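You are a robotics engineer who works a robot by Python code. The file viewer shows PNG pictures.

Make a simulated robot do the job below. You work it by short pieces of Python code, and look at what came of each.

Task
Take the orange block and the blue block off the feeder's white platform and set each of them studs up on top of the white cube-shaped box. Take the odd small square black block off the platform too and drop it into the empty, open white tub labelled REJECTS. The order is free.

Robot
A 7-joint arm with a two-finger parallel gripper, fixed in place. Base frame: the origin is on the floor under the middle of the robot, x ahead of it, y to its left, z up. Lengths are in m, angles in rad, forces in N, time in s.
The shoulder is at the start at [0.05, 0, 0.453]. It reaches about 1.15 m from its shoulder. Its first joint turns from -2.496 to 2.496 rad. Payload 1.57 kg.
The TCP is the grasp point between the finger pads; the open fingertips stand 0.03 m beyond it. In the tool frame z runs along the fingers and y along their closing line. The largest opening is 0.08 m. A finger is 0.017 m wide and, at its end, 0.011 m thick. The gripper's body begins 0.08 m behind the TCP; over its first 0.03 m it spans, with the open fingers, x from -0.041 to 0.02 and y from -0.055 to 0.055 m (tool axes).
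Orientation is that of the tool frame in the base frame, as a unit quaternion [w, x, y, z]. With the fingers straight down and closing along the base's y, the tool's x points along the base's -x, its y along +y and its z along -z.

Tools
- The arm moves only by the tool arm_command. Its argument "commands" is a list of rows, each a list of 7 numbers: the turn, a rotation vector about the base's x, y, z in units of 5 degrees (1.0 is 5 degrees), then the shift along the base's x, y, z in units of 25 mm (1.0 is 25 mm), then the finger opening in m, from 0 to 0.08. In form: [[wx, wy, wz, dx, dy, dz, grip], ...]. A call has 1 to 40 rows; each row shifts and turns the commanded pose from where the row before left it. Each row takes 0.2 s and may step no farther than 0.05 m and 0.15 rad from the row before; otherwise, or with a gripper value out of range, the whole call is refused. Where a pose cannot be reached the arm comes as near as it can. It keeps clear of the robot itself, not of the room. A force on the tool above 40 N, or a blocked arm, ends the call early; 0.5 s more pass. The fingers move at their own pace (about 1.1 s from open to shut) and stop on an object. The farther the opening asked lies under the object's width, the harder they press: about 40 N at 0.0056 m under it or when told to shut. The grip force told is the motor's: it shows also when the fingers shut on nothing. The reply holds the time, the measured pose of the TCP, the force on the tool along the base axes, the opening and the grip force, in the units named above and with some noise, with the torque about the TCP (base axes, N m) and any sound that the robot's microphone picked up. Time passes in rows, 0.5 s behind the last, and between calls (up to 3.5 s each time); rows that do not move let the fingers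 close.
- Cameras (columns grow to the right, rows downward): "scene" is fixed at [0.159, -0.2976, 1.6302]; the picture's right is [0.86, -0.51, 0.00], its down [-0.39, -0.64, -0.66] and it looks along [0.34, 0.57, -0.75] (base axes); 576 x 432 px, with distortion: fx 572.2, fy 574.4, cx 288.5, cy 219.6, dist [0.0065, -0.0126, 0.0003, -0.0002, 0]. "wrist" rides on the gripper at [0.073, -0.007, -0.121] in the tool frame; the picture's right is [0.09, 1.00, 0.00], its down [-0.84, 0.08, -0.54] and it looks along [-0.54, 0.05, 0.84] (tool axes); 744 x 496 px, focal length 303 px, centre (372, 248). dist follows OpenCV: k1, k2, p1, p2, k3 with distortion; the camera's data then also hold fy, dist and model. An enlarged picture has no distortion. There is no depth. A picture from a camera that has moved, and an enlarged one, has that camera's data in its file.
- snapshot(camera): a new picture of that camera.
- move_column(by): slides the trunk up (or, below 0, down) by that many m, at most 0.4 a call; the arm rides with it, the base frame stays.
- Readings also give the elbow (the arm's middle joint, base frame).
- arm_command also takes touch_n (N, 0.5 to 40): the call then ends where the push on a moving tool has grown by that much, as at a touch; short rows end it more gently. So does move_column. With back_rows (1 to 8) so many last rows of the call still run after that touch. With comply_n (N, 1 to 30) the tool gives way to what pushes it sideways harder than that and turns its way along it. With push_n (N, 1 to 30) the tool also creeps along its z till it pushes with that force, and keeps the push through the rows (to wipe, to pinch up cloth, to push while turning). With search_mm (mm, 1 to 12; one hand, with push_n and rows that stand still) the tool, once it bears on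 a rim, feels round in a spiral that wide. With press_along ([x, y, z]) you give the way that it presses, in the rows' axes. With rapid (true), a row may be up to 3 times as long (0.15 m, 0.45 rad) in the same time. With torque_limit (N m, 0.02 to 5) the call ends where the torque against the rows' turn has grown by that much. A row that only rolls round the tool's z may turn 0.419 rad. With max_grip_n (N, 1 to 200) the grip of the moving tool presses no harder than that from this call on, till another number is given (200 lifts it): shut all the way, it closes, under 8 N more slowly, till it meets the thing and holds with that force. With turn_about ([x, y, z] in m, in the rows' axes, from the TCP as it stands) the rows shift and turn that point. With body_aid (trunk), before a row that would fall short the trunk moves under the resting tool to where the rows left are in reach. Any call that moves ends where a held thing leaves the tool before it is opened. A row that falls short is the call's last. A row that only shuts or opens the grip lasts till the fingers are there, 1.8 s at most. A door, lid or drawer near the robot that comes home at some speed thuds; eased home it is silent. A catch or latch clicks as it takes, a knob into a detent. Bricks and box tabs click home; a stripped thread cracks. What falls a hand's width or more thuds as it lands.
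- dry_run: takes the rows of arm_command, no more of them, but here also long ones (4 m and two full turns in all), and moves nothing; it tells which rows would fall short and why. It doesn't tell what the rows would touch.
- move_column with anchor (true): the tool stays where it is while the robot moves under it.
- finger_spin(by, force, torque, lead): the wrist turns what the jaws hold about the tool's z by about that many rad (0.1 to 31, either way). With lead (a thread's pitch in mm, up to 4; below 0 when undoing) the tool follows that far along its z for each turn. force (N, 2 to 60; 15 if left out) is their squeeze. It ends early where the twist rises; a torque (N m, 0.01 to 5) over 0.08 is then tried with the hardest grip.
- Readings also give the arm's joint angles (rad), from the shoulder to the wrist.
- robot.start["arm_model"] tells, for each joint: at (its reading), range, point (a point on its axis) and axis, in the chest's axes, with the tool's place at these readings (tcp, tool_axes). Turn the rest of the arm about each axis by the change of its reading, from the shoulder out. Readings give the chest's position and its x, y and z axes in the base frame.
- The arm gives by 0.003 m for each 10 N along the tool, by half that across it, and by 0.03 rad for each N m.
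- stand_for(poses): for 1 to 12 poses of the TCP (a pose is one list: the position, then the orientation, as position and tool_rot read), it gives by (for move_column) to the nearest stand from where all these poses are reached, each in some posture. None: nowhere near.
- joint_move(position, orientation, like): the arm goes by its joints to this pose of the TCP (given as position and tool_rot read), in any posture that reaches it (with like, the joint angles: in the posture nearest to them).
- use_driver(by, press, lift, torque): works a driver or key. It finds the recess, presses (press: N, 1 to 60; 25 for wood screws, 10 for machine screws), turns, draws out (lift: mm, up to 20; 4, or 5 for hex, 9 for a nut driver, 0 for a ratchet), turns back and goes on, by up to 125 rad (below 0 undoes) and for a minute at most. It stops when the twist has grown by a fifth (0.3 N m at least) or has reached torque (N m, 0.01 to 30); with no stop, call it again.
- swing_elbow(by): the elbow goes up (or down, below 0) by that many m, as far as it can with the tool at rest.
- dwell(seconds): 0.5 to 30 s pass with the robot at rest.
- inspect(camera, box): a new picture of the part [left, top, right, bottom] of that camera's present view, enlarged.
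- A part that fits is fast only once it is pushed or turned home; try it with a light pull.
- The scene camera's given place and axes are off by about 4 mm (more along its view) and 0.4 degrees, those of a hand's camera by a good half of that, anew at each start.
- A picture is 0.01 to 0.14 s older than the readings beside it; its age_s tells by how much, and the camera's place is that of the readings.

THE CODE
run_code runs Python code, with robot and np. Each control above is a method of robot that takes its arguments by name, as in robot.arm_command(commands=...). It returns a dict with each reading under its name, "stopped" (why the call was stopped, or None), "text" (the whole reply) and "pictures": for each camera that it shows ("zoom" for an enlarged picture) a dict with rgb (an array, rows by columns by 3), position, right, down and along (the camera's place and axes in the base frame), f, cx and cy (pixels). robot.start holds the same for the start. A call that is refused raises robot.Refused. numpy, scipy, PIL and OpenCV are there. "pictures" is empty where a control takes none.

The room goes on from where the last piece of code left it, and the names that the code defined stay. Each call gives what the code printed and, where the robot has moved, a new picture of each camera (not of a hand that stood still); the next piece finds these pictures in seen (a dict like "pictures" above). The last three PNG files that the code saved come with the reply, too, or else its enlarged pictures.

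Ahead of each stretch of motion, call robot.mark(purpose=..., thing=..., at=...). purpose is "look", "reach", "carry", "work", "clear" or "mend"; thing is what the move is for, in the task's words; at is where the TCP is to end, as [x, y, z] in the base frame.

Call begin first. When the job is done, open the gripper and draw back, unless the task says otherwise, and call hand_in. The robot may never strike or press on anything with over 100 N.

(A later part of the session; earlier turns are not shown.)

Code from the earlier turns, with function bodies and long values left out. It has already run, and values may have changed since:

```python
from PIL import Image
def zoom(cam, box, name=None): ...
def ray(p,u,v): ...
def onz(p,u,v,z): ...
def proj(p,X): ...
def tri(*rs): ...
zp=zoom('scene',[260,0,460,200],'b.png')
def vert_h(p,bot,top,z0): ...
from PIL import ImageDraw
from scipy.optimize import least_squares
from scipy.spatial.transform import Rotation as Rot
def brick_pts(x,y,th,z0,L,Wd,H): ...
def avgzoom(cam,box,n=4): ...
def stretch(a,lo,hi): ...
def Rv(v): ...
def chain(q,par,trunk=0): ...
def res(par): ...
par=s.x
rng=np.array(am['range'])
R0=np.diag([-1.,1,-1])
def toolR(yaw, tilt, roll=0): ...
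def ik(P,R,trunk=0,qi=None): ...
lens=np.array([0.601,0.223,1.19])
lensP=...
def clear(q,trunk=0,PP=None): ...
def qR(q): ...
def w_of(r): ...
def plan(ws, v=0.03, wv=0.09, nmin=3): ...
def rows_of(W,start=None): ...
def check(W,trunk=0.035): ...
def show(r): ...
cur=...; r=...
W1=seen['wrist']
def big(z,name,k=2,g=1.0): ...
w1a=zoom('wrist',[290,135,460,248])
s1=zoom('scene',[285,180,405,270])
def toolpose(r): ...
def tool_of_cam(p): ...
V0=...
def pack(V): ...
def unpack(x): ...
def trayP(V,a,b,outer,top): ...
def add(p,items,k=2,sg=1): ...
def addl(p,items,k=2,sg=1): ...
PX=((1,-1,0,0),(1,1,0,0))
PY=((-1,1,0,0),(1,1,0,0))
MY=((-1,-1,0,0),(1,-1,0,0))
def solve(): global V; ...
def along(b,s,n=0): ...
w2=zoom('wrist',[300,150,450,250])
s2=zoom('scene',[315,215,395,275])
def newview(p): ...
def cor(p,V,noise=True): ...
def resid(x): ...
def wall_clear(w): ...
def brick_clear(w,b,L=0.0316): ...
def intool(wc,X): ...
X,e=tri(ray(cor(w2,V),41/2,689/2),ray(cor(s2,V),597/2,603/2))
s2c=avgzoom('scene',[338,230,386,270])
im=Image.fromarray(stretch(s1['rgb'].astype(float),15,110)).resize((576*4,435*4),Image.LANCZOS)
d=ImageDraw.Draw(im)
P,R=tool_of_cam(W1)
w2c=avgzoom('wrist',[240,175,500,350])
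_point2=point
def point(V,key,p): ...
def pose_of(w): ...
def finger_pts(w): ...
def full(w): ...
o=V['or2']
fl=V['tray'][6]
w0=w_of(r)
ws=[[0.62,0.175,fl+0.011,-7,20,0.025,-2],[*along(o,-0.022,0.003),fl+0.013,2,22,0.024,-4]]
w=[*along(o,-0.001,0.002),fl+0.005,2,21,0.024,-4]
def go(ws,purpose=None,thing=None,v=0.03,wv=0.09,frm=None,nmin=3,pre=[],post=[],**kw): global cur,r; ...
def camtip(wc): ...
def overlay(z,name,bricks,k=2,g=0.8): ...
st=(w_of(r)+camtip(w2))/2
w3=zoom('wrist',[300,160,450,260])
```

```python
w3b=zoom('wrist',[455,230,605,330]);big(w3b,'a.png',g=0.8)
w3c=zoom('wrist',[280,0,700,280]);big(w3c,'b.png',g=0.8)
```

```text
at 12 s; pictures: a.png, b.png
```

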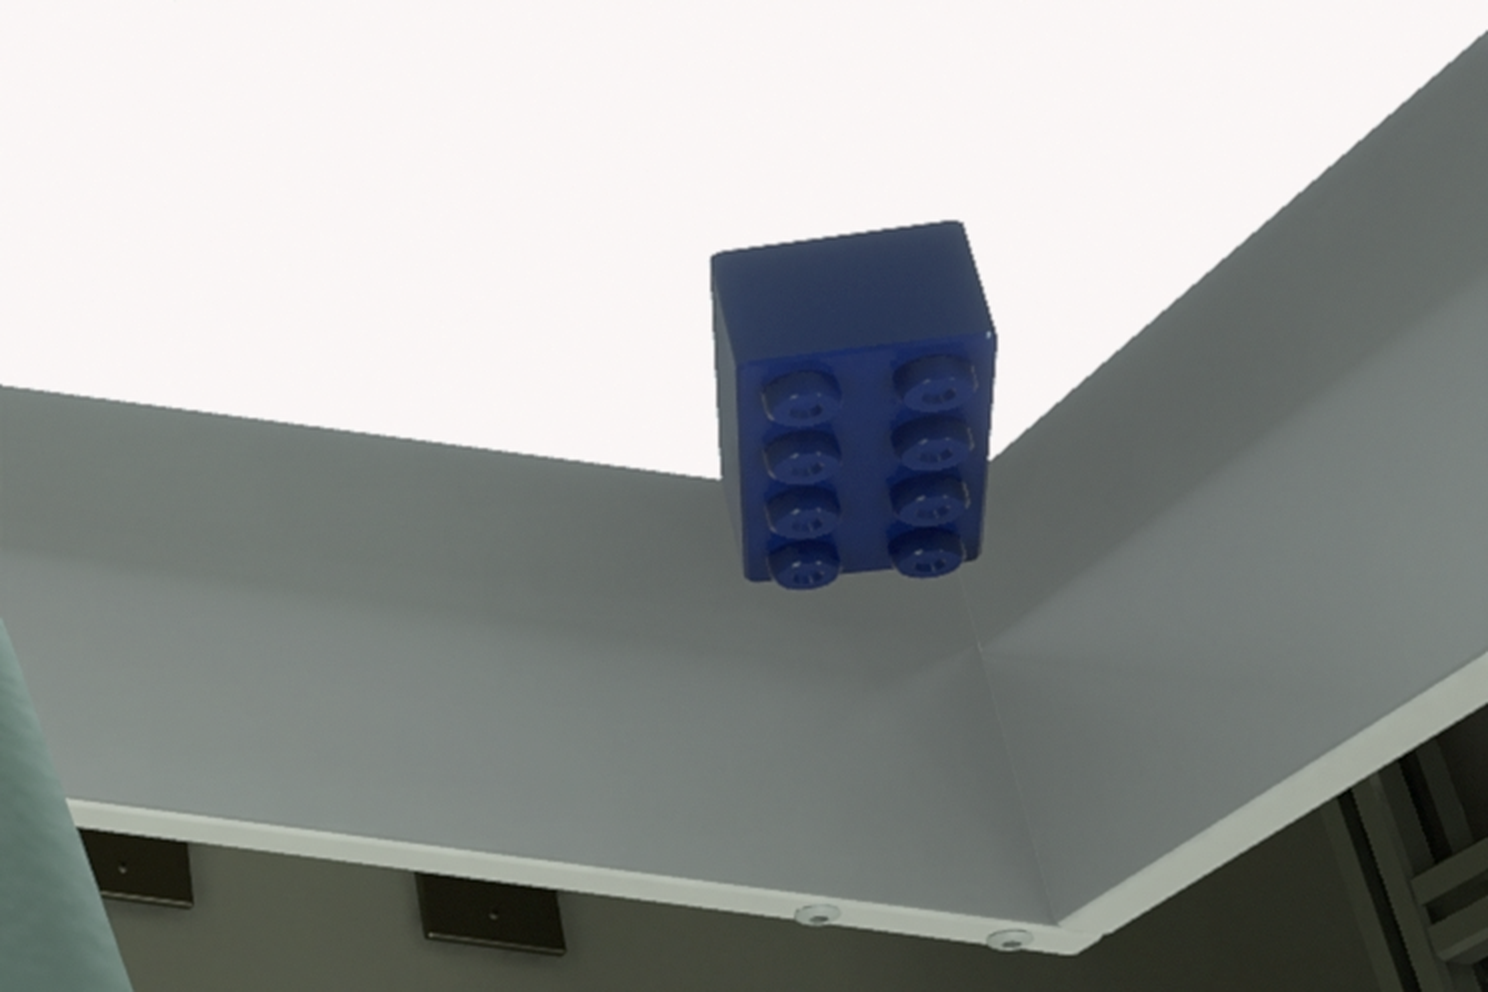

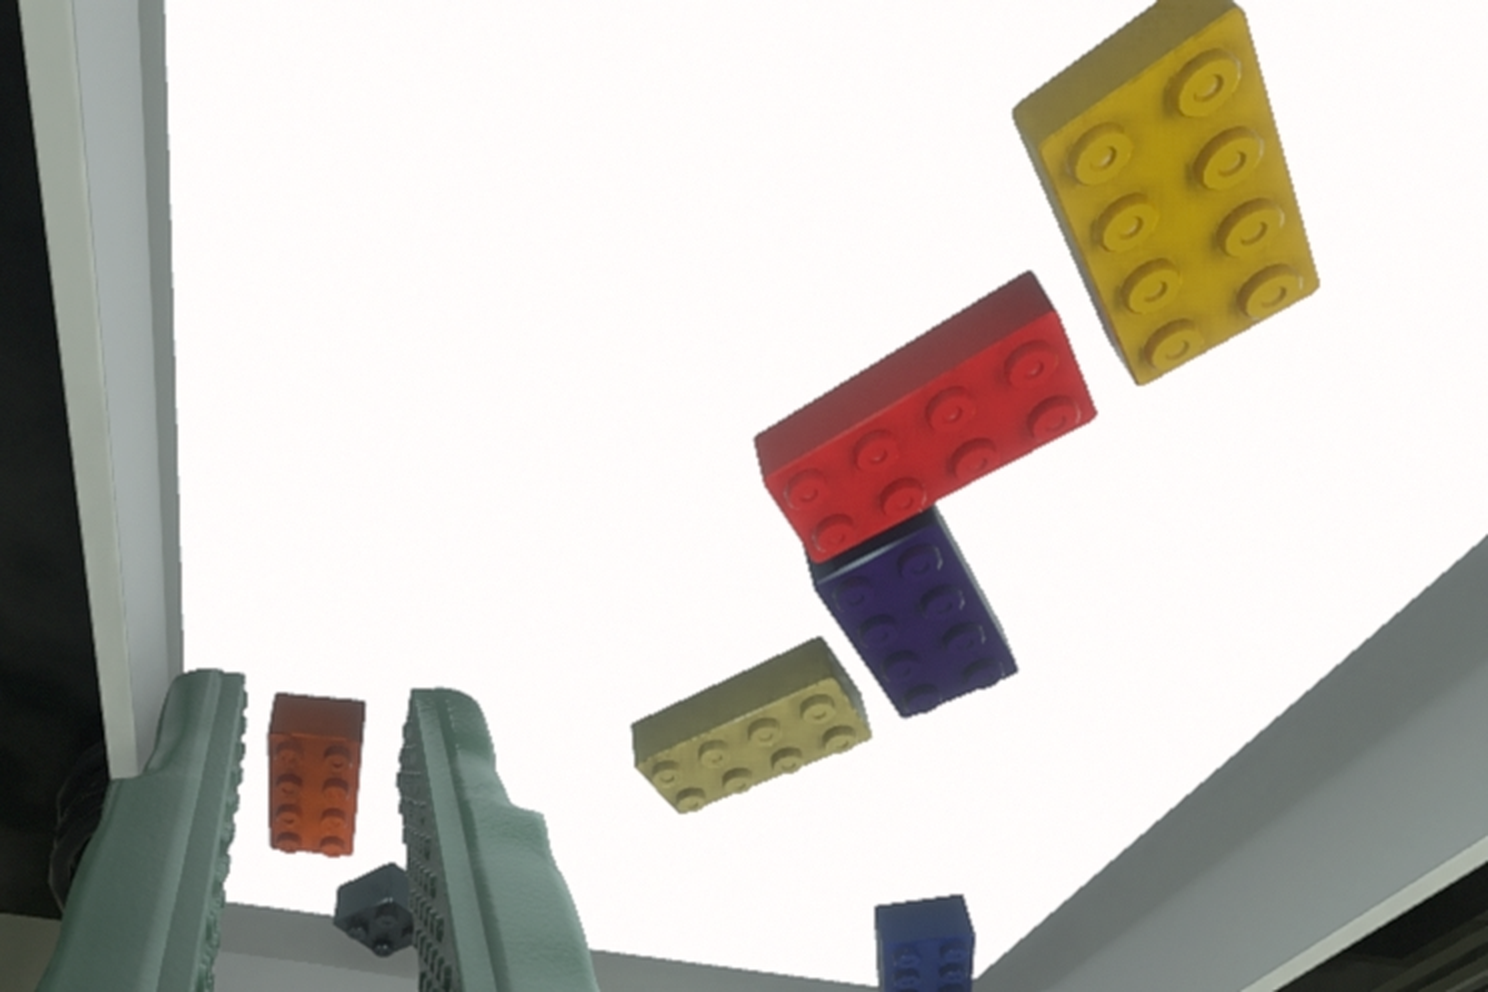

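```python
newview(w3)
add(w3,[(('or2','b3'),(571,349)),(('or2','b0'),(830,374)),(('or2','t3'),(549,462)),(('or2','t0'),(818,486)),(('or2','t2'),(556,789)),(('or2','t1'),(789,812)),(('black','b0'),(899,823)),(('black','b3'),(745,896)),
  (('fin',1,-1,0.0235,w3),(488,299)),(('fin',1,1,0.0235,w3),(954,338))],sg=1.2)
add(w3b,[(('blue','b3'),(710,255)),(('blue','b0'),(961,218)),(('blue','t3'),(738,363)),(('blue','t0'),(998,333)),(('blue','t2'),(745,582)),(('blue','t1'),(980,558)),(('tray',1,1,0,1),(1057,924)),(('tray',1,1,1,1),(1078,955))],sg=1.2)
add(w3c,[(('yel','b3'),(1010,110)),(('yel','t0'),(1245,5)),(('yel','t1'),(1321,287)),(('yel','t2'),(1140,388))],sg=1.2)
MYT=((-1,-1,0,1),(1,-1,0,1));PYT=((-1,1,0,1),(1,1,0,1));PXT=((1,-1,0,1),(1,1,0,1))
addl(w3,[(MY,(309,0)),(MY,(318,290)),(PX,(435,936)),(PX,(735,976)),(MYT,(189,585))],sg=1.2)
addl(w3b,[(PX,(0,384)),(PX,(718,480)),(PY,(991,461)),(PY,(1487,31)),(PYT,(1487,651)),(PXT,(68,798))],sg=1.2)
addl(w3c,[(MY,(164,0)),(PY,(1487,535)),(MYT,(68,0))])
solve()
def maptip(wc):
    # tool pose in the fitted map, from the hand camera's view
    a=cor(wc,V,True);b=cor(wc,V,False)
    Ca=np.array([a['right'],a['down'],a['along']]).T;Cb=np.array([b['right'],b['down'],b['along']]).T
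    D=Ca@np.linalg.inv(Cb);P,R=tool_of_cam(wc);P=a['position']+D@(P-b['position']);R=D@R
    e=Rot.from_matrix(R@R0.T).as_euler('ZYX',degrees=True);return np.r_[P+0.03*R[:,2],e[0],-e[1],r['finger_gap'],e[2]]
st=maptip(w3);print(st)
o=V['or2'];fl=V['tray'][6]
w=[*along(o,-0.001,0.0018),fl+0.006,2,21,0.023,-4]
for x in plan([st,w],v=0.008): print(x,wall_clear(x).round(1),brick_clear(x,o).round(1))
```

```text
sp [ 0.0014 -0.0021  0.005 ] +- [0.0019 0.0017 0.0033]
sr [ 0.0059  0.0041 -0.0033] +- [0.0015 0.0018 0.0017]
wp [0.0005 0.004  0.0003] +- [0.0003 0.0007 0.0011]
wr [ 0.0019 -0.0018  0.0028] +- [0.0012 0.0018 0.0012]
tray [0.6091 0.228  0.0001 0.1056 0.0838 0.0039 0.8272 0.8614] +- [0.0007 0.0004 0.0019 0.0004 0.0003 0.0001 0.0013 0.0012]
dim [0.0314 0.0155 0.0093] +- [0.0002 0.0001 0.0001]
orange [ 0.596   0.1788 -0.3212] +- [0.0006 0.0004 0.0051]
blue [0.6968 0.2939 0.497 ] +- [0.001  0.0006 0.0047]
black [0.7034 0.1858 0.8516] +- [0.0009 0.0004 0.0104]
fin [0.0077 0.0009 0.0306] +- [0.0003 0.0001 0.0011]
cube [0.3781 0.2934 0.1743 0.0494 0.7408 0.8393] +- [0.0008 0.0005 0.0039 0.0002 0.0015 0.0015]
or2 [0.6655 0.1679 0.0535] +- [0.0008 0.0004 0.0033]
yel [0.5621 0.245  0.8715] +- [0.0006 0.0005 0.0045]
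n0 [-0.0001 -0.0001  0.0002  0.0002 -0.0003  0.    ] +- [0.0003 0.0003 0.0004 0.0009 0.0009 0.0009]
n1 [ 0.001  -0.0001  0.0002  0.0001  0.0004 -0.0005] +- [0.0004 0.0003 0.0004 0.0008 0.001  0.0009]
step [ 0.0083  0.0146 -0.0078] +- [0.0002 0.0002 0.0012]
n2 [-0.0002  0.0004 -0.0008 -0.0003 -0.0001  0.001 ] +- [0.0003 0.0003 0.0005 0.0009 0.0009 0.001 ]
rms 0.6396202664248326 [(('orange', 't2'), np.float64(2.5)), (('orange', 't3'), np.float64(2.0)), (('black', 't0'), np.float64(2.1))]
[ 0.6438  0.1684  0.8402  1.6965 21.785   0.0235 -4.092 ]
[ 0.6438  0.1684  0.8402  1.6965 21.785   0.0235 -4.092 ] [ 62.7 115.2   0.4 113.    7.9] [5.1 6.1]
[ 0.6455  0.1685  0.8396  1.7218 21.7196  0.0235 -4.0843] [ 61.  115.1   0.5 114.4   7.3] [4.  5.6]
[ 0.649   0.1687  0.8385  1.7724 21.5888  0.0234 -4.069 ] [ 57.5 114.8   0.7 117.4   6.2] [2.5 5.4]
[ 0.6541  0.1691  0.8367  1.8483 21.3925  0.0232 -4.046 ] [ 52.3 114.5   0.9 121.7   4.4] [1.9 5.3]
[ 0.6593  0.1694  0.835   1.9241 21.1963  0.0231 -4.023 ] [ 47.1 114.1   1.1 126.1   2.7] [1.5 5.3]
[ 0.6627  0.1696  0.8338  1.9747 21.0654  0.023  -4.0077] [ 43.6 113.9   1.3 129.1   1.6] [1.2 5.3]
[ 0.6644  0.1697  0.8332  2.     21.      0.023  -4.    ] [ 41.9 113.8   1.4 130.5   1. ] [1.1 5.3]
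at 12 s; pictures: none, as the robot has not moved
```

```python
w=[*along(o,0.0,0.0016),fl+0.0055,2,21,0.023,-3.5]
go([w],'reach','orange block',v=0.008,frm=st,touch_n=4)
w4=zoom('wrist',[300,140,450,240]);overlay(w4,'a.png',['or2']);print('camtip',camtip(w4))
```

```text
rows 6 stopped None
t: 13.8
position: [0.6534, 0.1724, 0.8614]
tool_rot: [0.185, -0.012, 0.982, -0.026]
force: [0.4, -0.2, 0.2]
ft_torque: [-0.02, 0.03, 0.01]
finger_gap: 0.0235
grasp_force: 0.2
joint angles: [-0.925, 0.187, 0.255, 0.068, -0.689, 0.611, 0.223]
elbow: [0.3401, 0.122, 1.0245]
joints allow a turn about the tool's z of: [2.967, -3.142]
trunk travel left (down, up): [-0.208, 0.002]
chest position: [0.0015, 0.0003, 0.5732]
chest axes: [[1.0, -0.0001, -0.0018], [0.0001, 1.0, -0.002], [0.0018, 0.002, 1.0]]
tip [ 0.6643  0.171   0.8335  2.0424 21.2812  0.0235 -3.417 ]
aim [ 0.6654  0.1695  0.8327  2.     21.      0.023  -3.5   ]
lens clearance 0.07424177750227355
camtip [ 0.6647  0.1713  0.8348  2.0298 21.2689  0.0235 -3.5508]
at 14 s; pictures: scene, wrist, a.png
```

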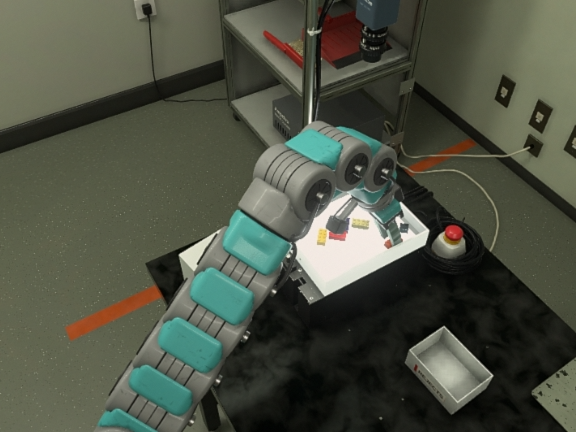

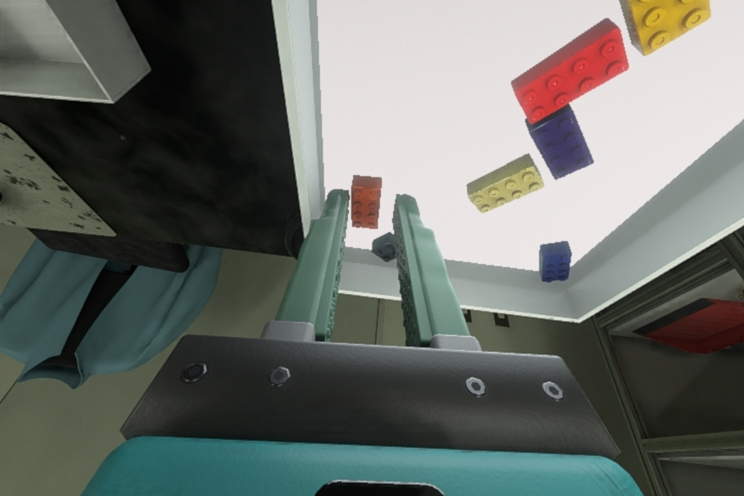

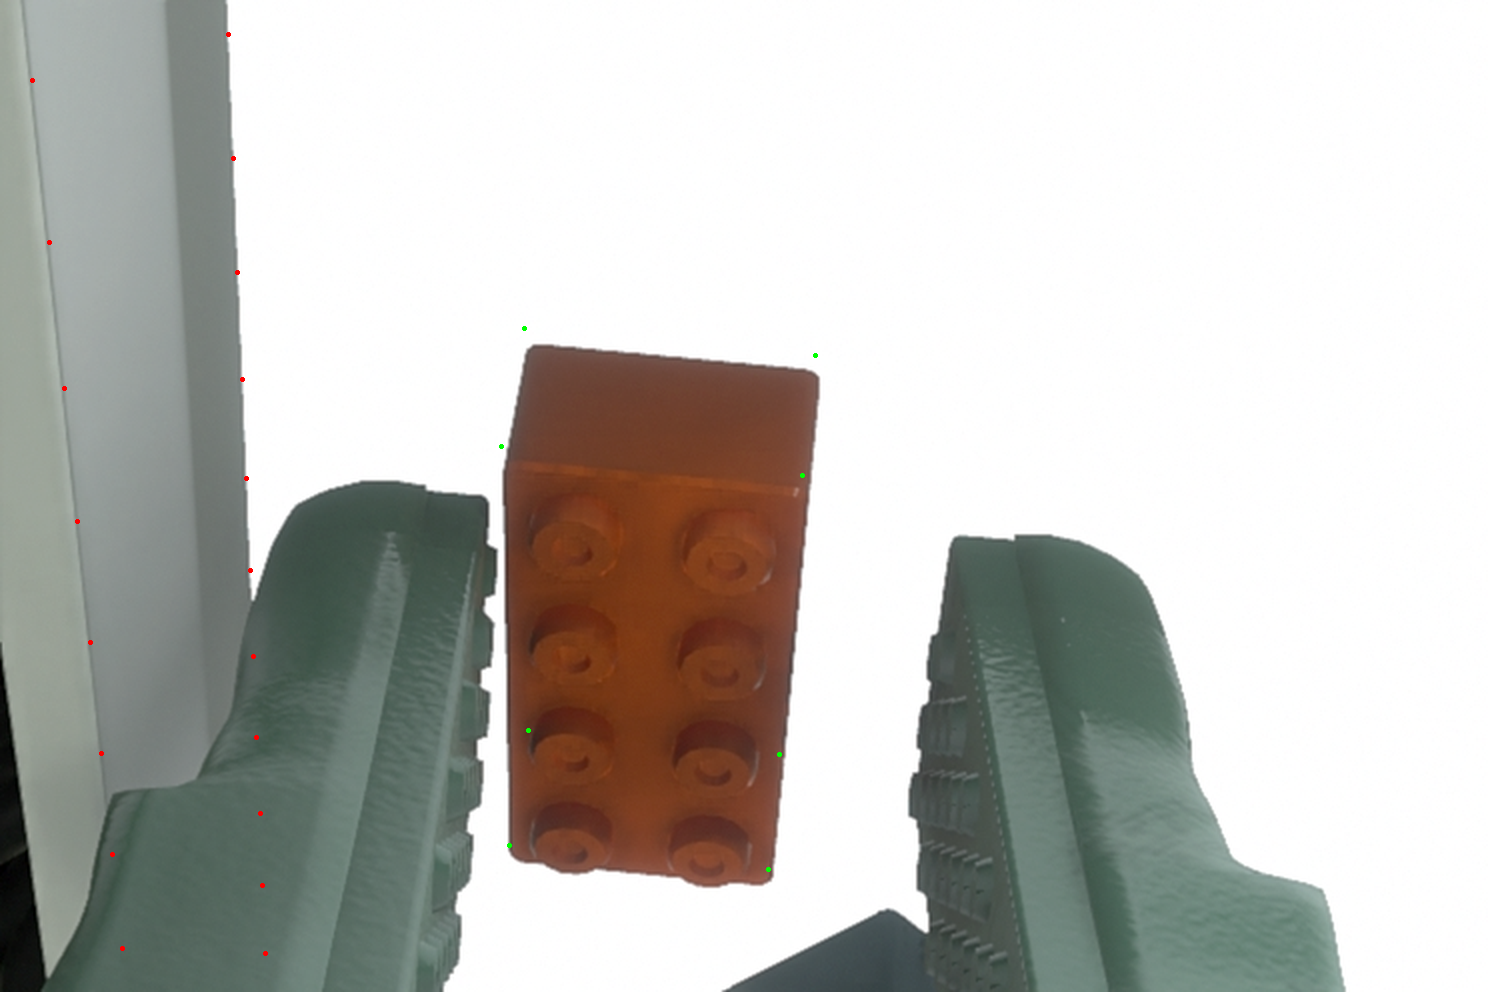

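```python
st=w_of(r);w=st.copy();w[2]-=0.0017;w[6]=-0.5;w[5]=0.023;w[0]+=0.0005
go([w],'reach','orange block',v=0.008,frm=st,post=[[0,0,0,0,0,0,0.0]],max_grip_n=15)
w5=zoom('wrist',[300,140,450,240]);overlay(w5,'a.png',['or2']);print('camtip',camtip(w5))
```

```text
rows 5 stopped None
t: 16.5
position: [0.6542, 0.1727, 0.86]
tool_rot: [0.185, -0.018, 0.983, -0.002]
force: [0.1, -1.3, -0.5]
ft_torque: [0.03, 0.02, -0.02]
finger_gap: 0.0154
grasp_force: 12.0
joint angles: [-0.929, 0.178, 0.271, 0.075, -0.668, 0.6, 0.215]
elbow: [0.34, 0.1106, 1.0282]
joints allow a turn about the tool's z of: [2.967, -3.142]
trunk travel left (down, up): [-0.208, 0.002]
chest position: [0.0015, 0.0002, 0.5732]
chest axes: [[1.0, 0.0, -0.0017], [0.0, 1.0, -0.0019], [0.0017, 0.0019, 1.0]]
tip [ 0.6651  0.1728  0.8321  2.2205 21.305   0.0154 -0.6509]
aim [ 0.6648  0.171   0.8318  2.0424 21.2812  0.023  -0.5   ]
lens clearance 0.07706152136152147
camtip [ 0.6651  0.1719  0.8324  2.3297 21.2335  0.0154 -0.693 ]
at 16 s; pictures: scene, wrist, a.png
```

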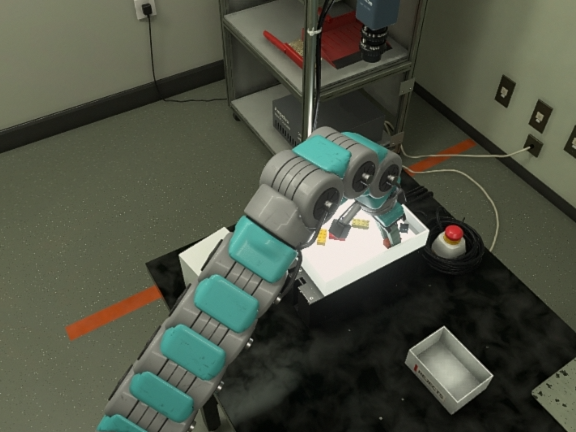

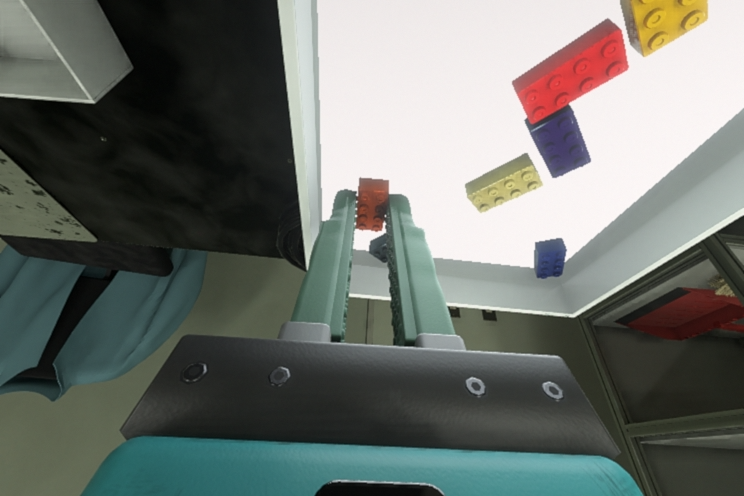

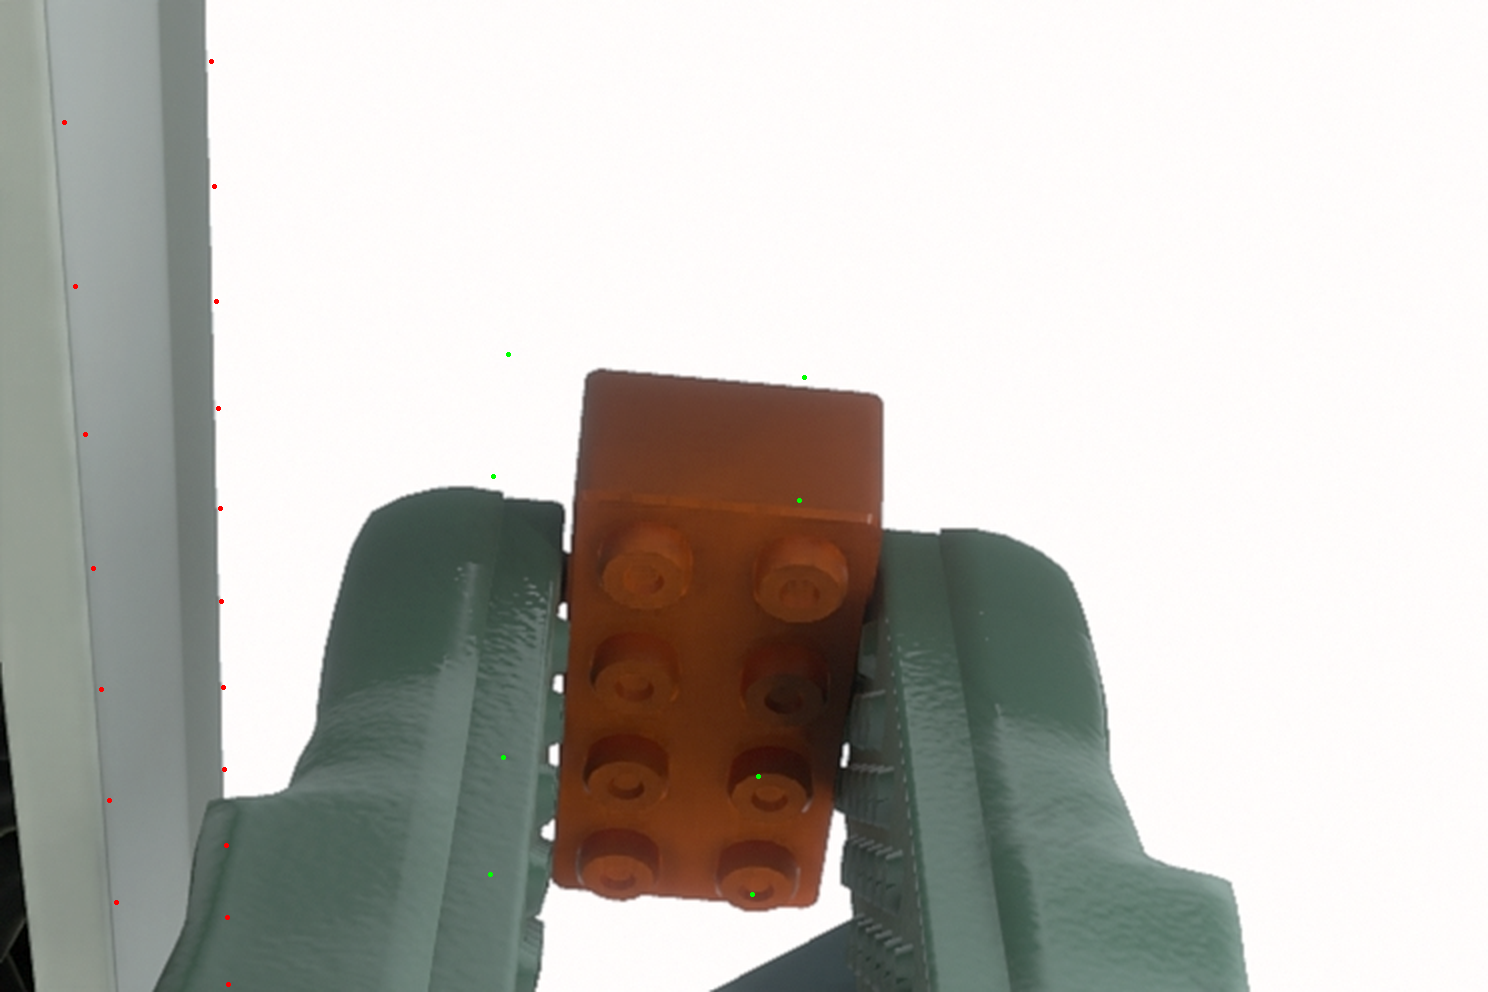

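```python
def ik3(P,R,q3,trunk=0.036,qi=None):
    qi=np.array(r['joint angles']) if qi is None else qi
    def f(q):
        c=chain(q,par,trunk)[-1]
        return np.r_[c[1]-P,0.3*Rot.from_matrix(c[2]@R.T).as_rotvec(),0.03*(q[2]-q3)]
    s=least_squares(f,np.clip(qi,rng[:,0]+1e-3,rng[:,1]-1e-3),bounds=(rng[:,0],rng[:,1]))
    return s.x,np.linalg.norm(s.fun[:6])
O,d=ray(cor(zp,V),313,127);t=((V['tray'][:2]-O[:2])@d[:2])/(d[:2]@d[:2]);l2=O+t*d;print('lens',l2)
lensP=lensP+(l2-lens);lens=l2
def minclear(W):
    return [round(min(clear(ik3(*pose_of(w),q3)[0],0.036) for w in W),3) for q3 in (0,0.2,0.4)]
cb=V['cube'];cy=np.degrees(cb[2]);ctop=cb[5]
gO=w_of(r);hO=gO[2]-fl
pO=along(cb,0,-0.02)
cur[5]=0.0
ws=[[0.652,0.177,0.858,3,24,0],[0.60,0.195,0.882,4,25,0],[0.46,0.246,0.885,8,23,0],[0.397,0.268,0.872,cy,21.5,0],[*pO,ctop+hO+0.008,cy,21.3,0]]
W=plan([w_of(r)]+[full(w) for w in ws]);mc=minclear(W);print(mc,min(wall_clear(w)[:4].min() for w in W))
assert min(mc)>0.03
go(ws,'carry','orange block',v=0.03)
w6=zoom('wrist',[222,90,522,290]);big(w6,'a.png',g=0.8);print('camtip',camtip(w6))
```

```text
lens [0.6096 0.2276 1.1948]
[np.float64(0.081), np.float64(0.082), np.float64(0.076)] -136.29437748008831
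rows 15 stopped None
t: 21.2
position: [0.3726, 0.272, 0.8802]
tool_rot: [0.185, -0.086, 0.979, 0.014]
force: [-0.3, 0.4, -0.3]
ft_torque: [-0.02, 0.04, 0.01]
finger_gap: 0.0154
grasp_force: 12.0
joint angles: [-1.082, -0.023, 0.099, 0.326, -0.489, 0.548, 0.796]
elbow: [0.1384, 0.0612, 1.0992]
joints allow a turn about the tool's z of: [2.269, -4.014]
trunk travel left (down, up): [-0.208, 0.002]
chest position: [0.0001, 0.0005, 0.5717]
chest axes: [[1.0, 0.0, -0.0002], [0.0, 1.0, -0.0017], [0.0002, 0.0017, 1.0]]
tip [ 0.3834  0.2738  0.8523 10.0917 21.3795  0.0154 -0.2712]
aim [ 0.3816  0.2737  0.8522  9.9875 21.3     0.      0.    ]
lens clearance 0.24479827767946308
camtip [ 0.3823  0.2733  0.8531 10.0422 21.2399  0.0154 -0.1698]
at 21 s; pictures: scene, wrist, a.png
```

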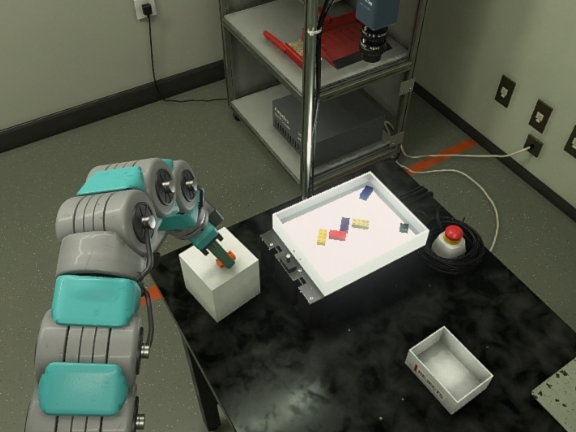

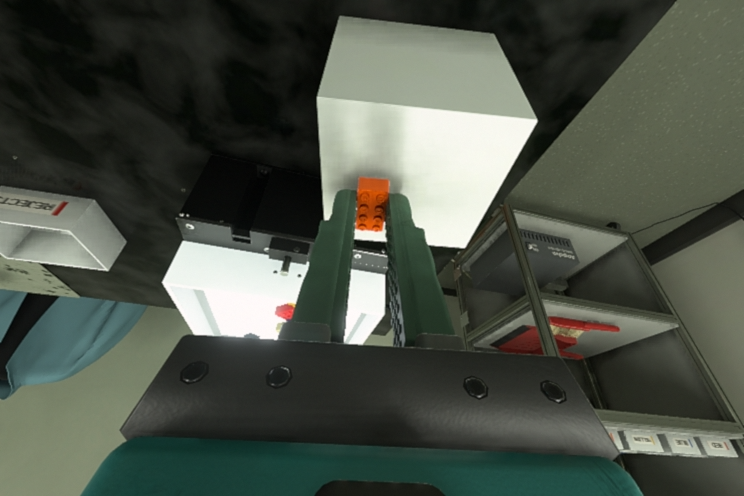

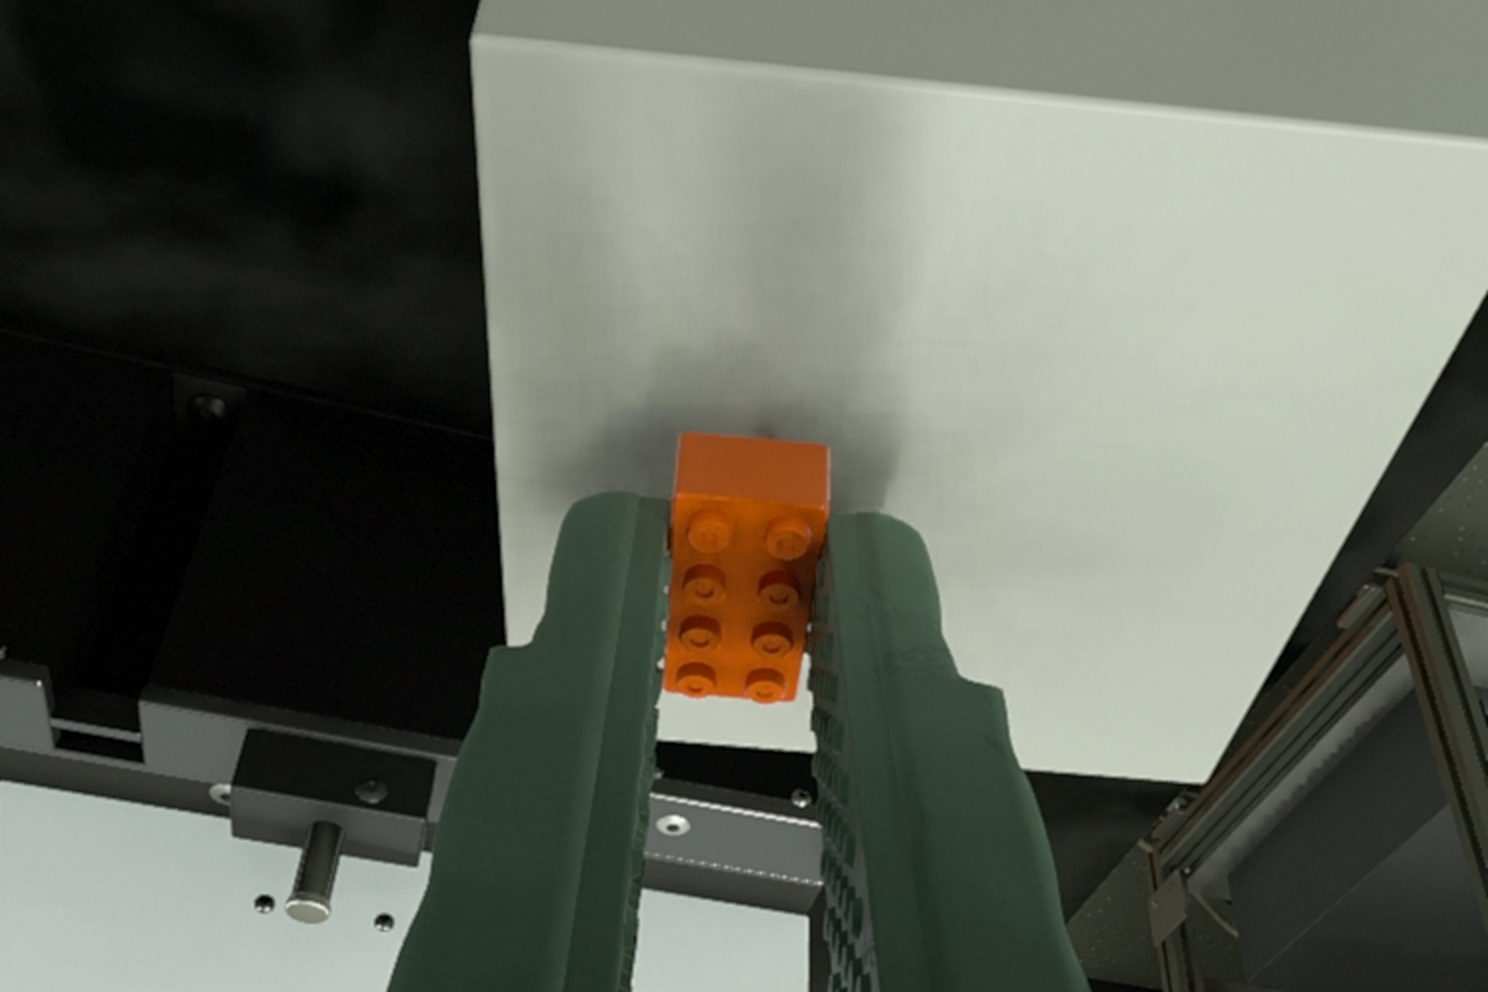

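```python
W6=seen['wrist'];newview(W6)
print(W6['position'],w6['position'])
add(W6,[(('cube',-1,-1,1),(317,96.5)),(('cube',-1,1,1),(538,120)),(('cube',1,1,1),(465.5,248)),(('cube',-1,-1,0),(340,15.5)),(('cube',-1,1,0),(494,33.5))],k=1,sg=0.7)
solve();ctop=V['cube'][5];fl=V['tray'][6];hO=gO[2]-fl
st=maptip(W6);print(st,ctop+hO)
w=st.copy();w[2]=ctop+hO-0.001;w[5]=0
go([w],'carry','orange block',v=0.002,frm=st,touch_n=2)
s7=zoom('scene',[190,230,262,284]);big(s7,'a.png')
```

```text
[0.2618 0.2455 0.9673] [0.2618 0.2455 0.9673]
sp [ 0.0006 -0.0028  0.0017] +- [0.0018 0.0017 0.0024]
sr [ 0.0055  0.0046 -0.0015] +- [0.0015 0.0017 0.0013]
wp [0.0006 0.0038 0.0002] +- [0.0002 0.0007 0.0011]
wr [ 0.0019 -0.0031  0.0036] +- [0.0012 0.0015 0.0011]
tray [ 0.6094  0.2282 -0.0016  0.1059  0.0841  0.0039  0.8267  0.861 ] +- [0.0006 0.0004 0.0016 0.0003 0.0003 0.0001 0.0012 0.0012]
dim [0.0315 0.0156 0.0093] +- [0.0001 0.0001 0.0001]
orange [ 0.5962  0.1789 -0.3228] +- [0.0006 0.0003 0.005 ]
blue [0.6975 0.2942 0.4954] +- [0.0008 0.0005 0.0045]
black [0.704  0.1857 0.8498] +- [0.0008 0.0004 0.0104]
fin [0.0078 0.0009 0.0308] +- [0.0003 0.0001 0.0012]
cube [0.3774 0.2937 0.1706 0.0496 0.7411 0.8402] +- [0.0006 0.0004 0.0029 0.0001 0.0014 0.0013]
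or2 [0.6659 0.1679 0.0519] +- [0.0007 0.0004 0.0032]
yel [0.5623 0.2453 0.8699] +- [0.0006 0.0004 0.0044]
n0 [ 0.     -0.0001  0.      0.0002 -0.0002  0.0001] +- [0.0003 0.0003 0.0003 0.0009 0.0008 0.0009]
n1 [ 0.0012 -0.0001  0.0002  0.0001  0.0004 -0.0003] +- [0.0004 0.0003 0.0003 0.0008 0.0009 0.0009]
step [ 0.0084  0.0147 -0.0075] +- [0.0002 0.0001 0.0012]
n2 [-0.0002  0.0005 -0.0007 -0.0002 -0.0002  0.0011] +- [0.0003 0.0003 0.0004 0.0009 0.0009 0.001 ]
n3 [-0.0002  0.      0.0002 -0.0002 -0.0002 -0.0004] +- [0.0004 0.0003 0.0004 0.001  0.001  0.0011]
rms 0.6418746544418344 [(('orange', 't2'), np.float64(2.6)), (('orange', 't3'), np.float64(2.1)), (('black', 't0'), np.float64(2.1))]
[ 0.3826  0.2731  0.8531 10.0536 21.2538  0.0154 -0.1966] 0.8454922291825665
rows 8 stopped None
t: 23.2
position: [0.3734, 0.2706, 0.8724]
tool_rot: [0.185, -0.087, 0.979, 0.015]
force: [0.2, 1.0, 2.0]
ft_torque: [-0.01, -0.05, 0.0]
finger_gap: 0.0154
grasp_force: 12.3
joint angles: [-1.07, -0.026, 0.101, 0.339, -0.489, 0.538, 0.803]
elbow: [0.1444, 0.0562, 1.097]
joints allow a turn about the tool's z of: [2.094, -4.189]
trunk travel left (down, up): [-0.208, 0.002]
chest position: [0.0001, 0.0004, 0.5717]
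chest axes: [[1.0, 0.0, -0.0002], [0.0, 1.0, -0.0016], [0.0002, 0.0016, 1.0]]
tip [ 0.3842  0.2724  0.8445 10.1894 21.3874  0.0154 -0.1734]
aim [ 0.3826  0.2731  0.8445 10.0536 21.2538  0.     -0.1966]
lens clearance 0.24802782910491894
at 23 s; pictures: scene, wrist, a.png
```

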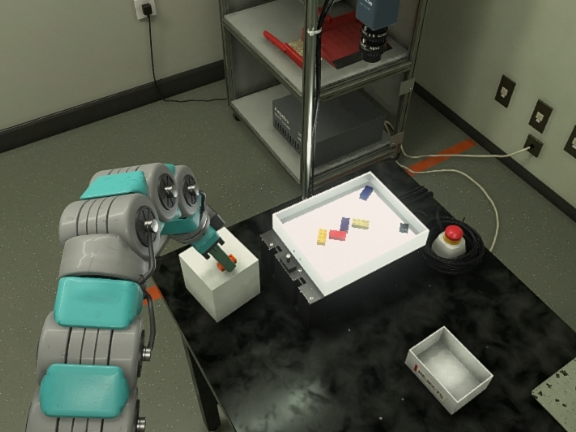

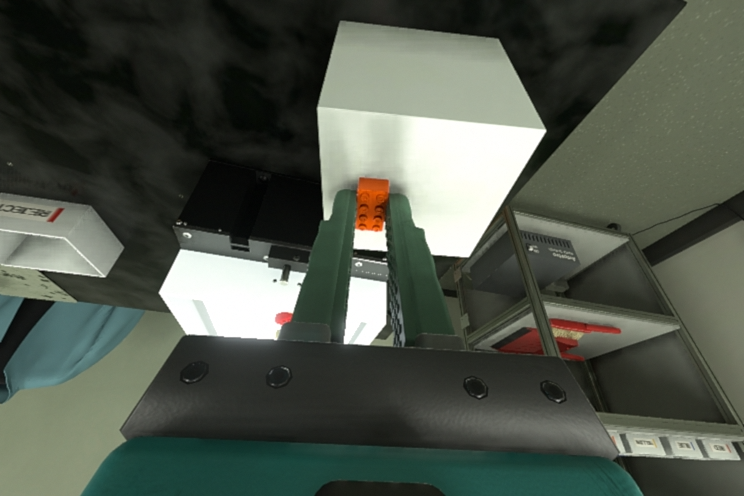

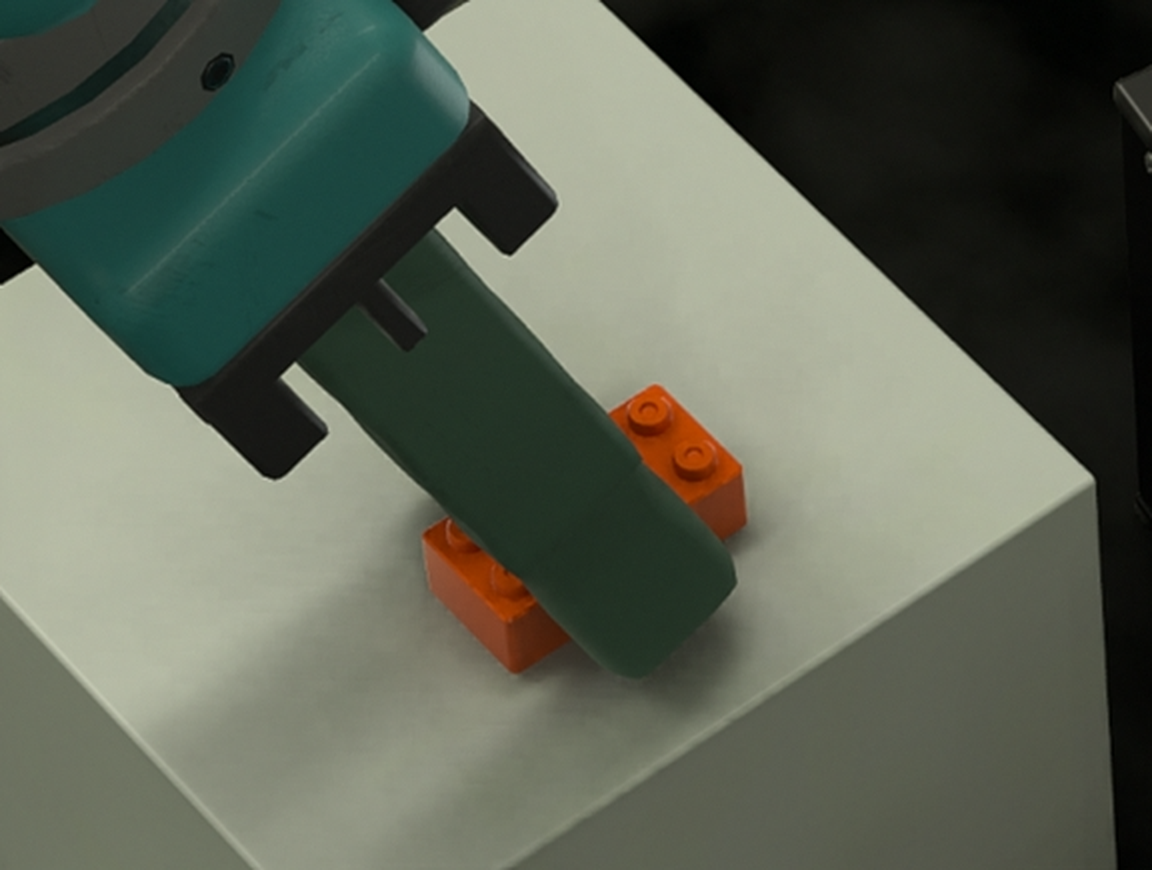

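```python
b=V['blue'];yb=np.degrees(b[2]);print(b,yb)
for yaw in (yb,yb-4):
  for roll in (0,3):
    for s in (-0.016,-0.014,-0.012,-0.010):
        w=[*along(b,s,-0.0012),fl+0.0048,yaw,22,0.021,roll];print(round(yaw),roll,s,wall_clear(w).round(1),brick_clear(w,b).round(1))
st=w_of(r);st[5]=0.025
ws=[[st[0]-0.002,st[1],0.868,11,22,0.025],[0.43,0.268,0.885,14,24,0.025],[0.53,0.262,0.885,21,26,0.021],[0.62,0.262,0.866,yb,25,0.021],[*along(b,-0.030,-0.0012),fl+0.016,yb,23,0.021]]
W=plan([st]+[full(w) for w in ws]);print(minclear(W))
for w in W: print(w,wall_clear(w).round(1),ik3(*pose_of(w),0.1)[0].round(2))
wg=[*along(b,-0.013,-0.0012),fl+0.0048,yb,22,0.021,0]
print(robot.dry_run(commands=rows_of(np.vstack([W,wg])))['text'])
poleP=np.array([[0.621+0.012*np.cos(a),0.383+0.012*np.sin(a),z] for a in np.linspace(0,6.28,8) for z in np.arange(0.8,1.35,0.02)])
print('pole',[round(min(clear(ik3(*pose_of(w),q3)[0],0.036,poleP) for w in W),3) for q3 in (0,0.3)])
```

```text
[0.6975 0.2942 0.4954] 28.384352074808948
28 0 -0.016 [ 14.1   3.9 107.3 140.8   1.2] [3.9 1.5]
28 0 -0.014 [ 12.3   2.9 108.2 142.4   1.2] [3.9 1.5]
28 0 -0.012 [ 10.6   2.  109.1 144.1   1.2] [3.9 1.5]
28 0 -0.01 [  8.8   1.  110.1 145.7   1.2] [3.9 1.5]
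28 3 -0.016 [ 13.8   4.1 104.5 142.8   0.1] [3.9 1.3]
28 3 -0.014 [ 12.    3.1 105.4 144.5   0.1] [3.9 1.3]
28 3 -0.012 [ 10.2   2.2 106.4 146.2   0.1] [3.9 1.2]
28 3 -0.01 [  8.5   1.2 107.3 147.8   0.1] [3.9 1.1]
24 0 -0.016 [ 15.2   3.7 108.3 141.1   1.2] [3.9 0.9]
24 0 -0.014 [ 13.4   2.8 109.2 142.8   1.2] [3.8 0.9]
24 0 -0.012 [ 11.7   1.8 110.1 144.4   1.2] [3.7 0.9]
24 0 -0.01 [  9.9   0.9 111.1 146.    1.2] [3.5 0.9]
24 3 -0.016 [ 14.8   3.9 105.5 142.9   0.1] [3.9 0.9]
24 3 -0.014 [ 13.1   3.  106.5 144.6   0.1] [3.9 0.9]
24 3 -0.012 [ 11.3   2.  107.4 146.2   0.1] [3.7 0.9]
24 3 -0.01 [  9.6   1.  108.3 147.9   0.1] [3.5 0.9]
[np.float64(0.064), np.float64(0.067), np.float64(0.07)]
[ 0.3842  0.2724  0.8445 10.1894 21.3874  0.025  -0.1734] [ 319.1   15.4   98.5 -139.1   14.1] [-1.07 -0.02  0.1   0.34 -0.49  0.54  0.8 ]
[ 0.3828  0.2724  0.8533 10.4041 21.5575  0.025  -0.0992] [ 320.4   15.7   99.9 -137.1   23. ] [-1.08 -0.02  0.1   0.33 -0.49  0.55  0.79]
[ 0.3822  0.2724  0.8672 10.9418 21.9577  0.025  -0.001 ] [320.9  18.  102.4 105.5  36.8] [-1.1  -0.02  0.1   0.32 -0.5   0.56  0.77]
[ 0.3948  0.2712  0.8781 12.0808 22.8128  0.025   0.    ] [308.5  24.1 103.1  94.3  47.6] [-1.08 -0.02  0.1   0.3  -0.5   0.56  0.72]
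[ 0.4295  0.268   0.885  13.9683 23.9861  0.025   0.    ] [273.8  31.  101.1  62.9  54.4] [-0.99 -0.    0.1   0.28 -0.47  0.55  0.59]
[ 0.4586  0.2657  0.885  15.9096 24.8109  0.0242  0.    ] [244.3  33.4  99.2  38.3  54.3] [-0.92  0.01  0.1   0.27 -0.44  0.54  0.49]
[ 0.4884  0.2635  0.885  17.9693 25.5325  0.0225  0.    ] [214.3  36.2  97.8  23.   54.2] [-0.85  0.03  0.1   0.26 -0.4   0.53  0.39]
[ 0.5183  0.2621  0.885  20.1219 25.9569  0.0212  0.    ] [184.3  38.1  97.2  19.8  54.1] [-0.79  0.05  0.1   0.24 -0.35  0.53  0.28]
[ 0.5477  0.262   0.8839 22.5904 25.9495  0.021   0.    ] [154.4  37.9  96.9  34.5  53. ] [-0.74  0.08  0.1   0.21 -0.3   0.53  0.18]
[ 0.5772  0.262   0.8783 25.6989 25.6788  0.021   0.    ] [123.4  34.4  95.1  57.7  47.5] [-0.68  0.11  0.1   0.19 -0.25  0.54  0.06]
[ 0.606   0.262   0.8702 28.0164 25.2493  0.021   0.    ] [93.1 30.3 92.5 79.8 39.5] [-0.64  0.14  0.1   0.16 -0.2   0.55 -0.03]
[ 0.6333  0.2635  0.8614 28.3844 24.6662  0.021   0.    ] [ 64.9  26.3  91.3 101.6  30.7] [-0.62  0.17  0.1   0.12 -0.17  0.57 -0.08]
[ 0.6529  0.2701  0.8527 28.3844 23.9162  0.021   0.    ] [ 45.3  19.5  95.6 117.1  22.1] [-0.61  0.2   0.1   0.08 -0.15  0.59 -0.1 ]
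[ 0.6655  0.2759  0.8461 28.3844 23.3149  0.021   0.    ] [ 32.7  13.6 100.1 127.1  15.6] [-0.61  0.23  0.1   0.05 -0.14  0.61 -0.11]
[ 0.6717  0.2789  0.8427 28.3844 23.      0.021   0.    ] [ 26.4  10.6 102.5 132.   12.2] [-0.61  0.24  0.1   0.03 -0.14  0.62 -0.11]
every row is in reach
pole [np.float64(0.043), np.float64(0.043)]
at 23 s; pictures: scene, wrist
```

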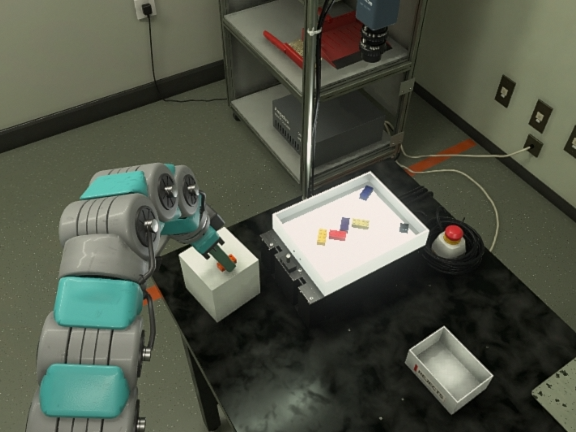

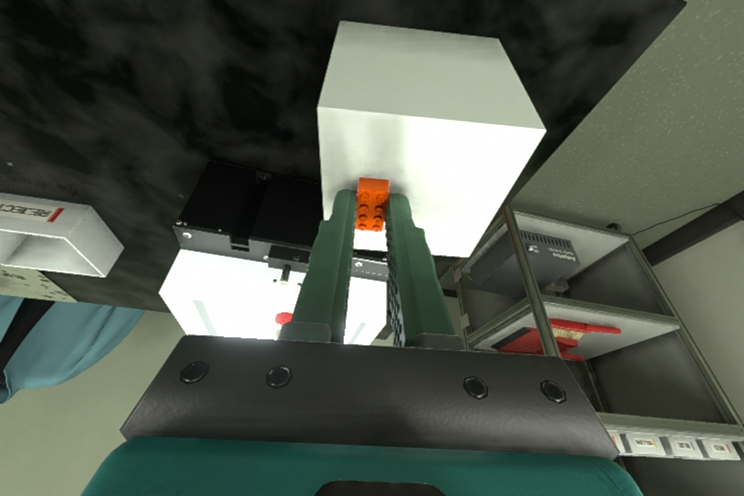

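```python
def flat(o,d): d=np.r_[d[:2],0];return np.r_[o[:2],0],d/np.linalg.norm(d)
pl=tri(flat(*ray(cor(W1,V),718,195)),flat(*ray(cor(zp,V),176,330)))[0];print('pole',pl)
poleP=np.array([[pl[0]+0.012*np.cos(a),pl[1]+0.012*np.sin(a),z] for a in np.linspace(0,6.28,8) for z in np.arange(0.8,1.35,0.02)])
st=w_of(r)
ws=[[0.43,0.265,0.885,14,24,0.025],[0.53,0.252,0.885,21,26,0.021],[0.62,0.254,0.866,yb,25,0.021],[*along(b,-0.030,-0.0012),fl+0.016,yb,23,0.021]]
W=plan([st]+[full(w) for w in ws]+[wg]);pc=min(clear(ik3(*pose_of(w),0.2)[0],0.036,poleP) for w in W);print(pc);assert pc>0.015
go([[st[0]-0.002,st[1],0.864,10.5,22,0.025]],'clear','orange block',v=0.02,pre=[[0,0,0,0,0,0,0.025]])
go(ws,'reach','blue block',v=0.03,frm=cur)
w8=zoom('wrist',[300,160,450,260]);overlay(w8,'a.png',['blue']);print('camtip',camtip(w8))
w8b=zoom('wrist',[90,0,600,340]);overlay(w8b,'b.png',['blue','black'])
```

```text
pole [0.6111 0.372  0.    ]
0.03883783190114856
rows 5 stopped None
t: 25.2
position: [0.3693, 0.2711, 0.8901]
tool_rot: [0.188, -0.089, 0.978, 0.018]
force: [0.7, 0.3, 0.3]
ft_torque: [-0.01, -0.02, 0.01]
finger_gap: 0.0252
grasp_force: 0.0
joint angles: [-1.082, -0.024, 0.094, 0.319, -0.48, 0.555, 0.78]
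elbow: [0.1383, 0.0575, 1.1012]
joints allow a turn about the tool's z of: [2.094, -4.014]
trunk travel left (down, up): [-0.208, 0.002]
chest position: [0.0001, 0.0005, 0.5717]
chest axes: [[1.0, 0.0, -0.0002], [0.0, 1.0, -0.0017], [0.0002, 0.0017, 1.0]]
tip [ 0.3802  0.2732  0.8622 10.3787 21.7714  0.0252  0.1076]
aim [ 0.3822  0.2724  0.864  10.5    22.      0.025   0.    ]
lens clearance 0.24405664314079395
rows 14 stopped None
t: 29.2
position: [0.6609, 0.2735, 0.8676]
tool_rot: [0.192, -0.239, 0.951, 0.049]
force: [0.1, 0.0, 0.0]
ft_torque: [-0.01, 0.0, 0.05]
finger_gap: 0.0222
grasp_force: 0.0
joint angles: [-0.888, 0.26, 0.223, -0.026, -0.34, 0.656, -0.195]
elbow: [0.3652, 0.1627, 1.0012]
joints allow a turn about the tool's z of: [3.142, -2.967]
trunk travel left (down, up): [-0.208, 0.002]
chest position: [-0.0001, 0.0015, 0.5734]
chest axes: [[1.0, -0.0001, -0.0019], [0.0001, 1.0, -0.0023], [0.0019, 0.0023, 1.0]]
tip [ 0.6711  0.279   0.84   28.1964 22.8488  0.0222  0.0883]
aim [ 0.6717  0.2789  0.8427 28.3844 23.      0.021   0.    ]
lens clearance 0.06812751822836147
camtip [ 0.6707  0.2779  0.8427 28.1806 22.9456  0.0222  0.022 ]
at 29 s; pictures: scene, wrist, a.png, b.png
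```

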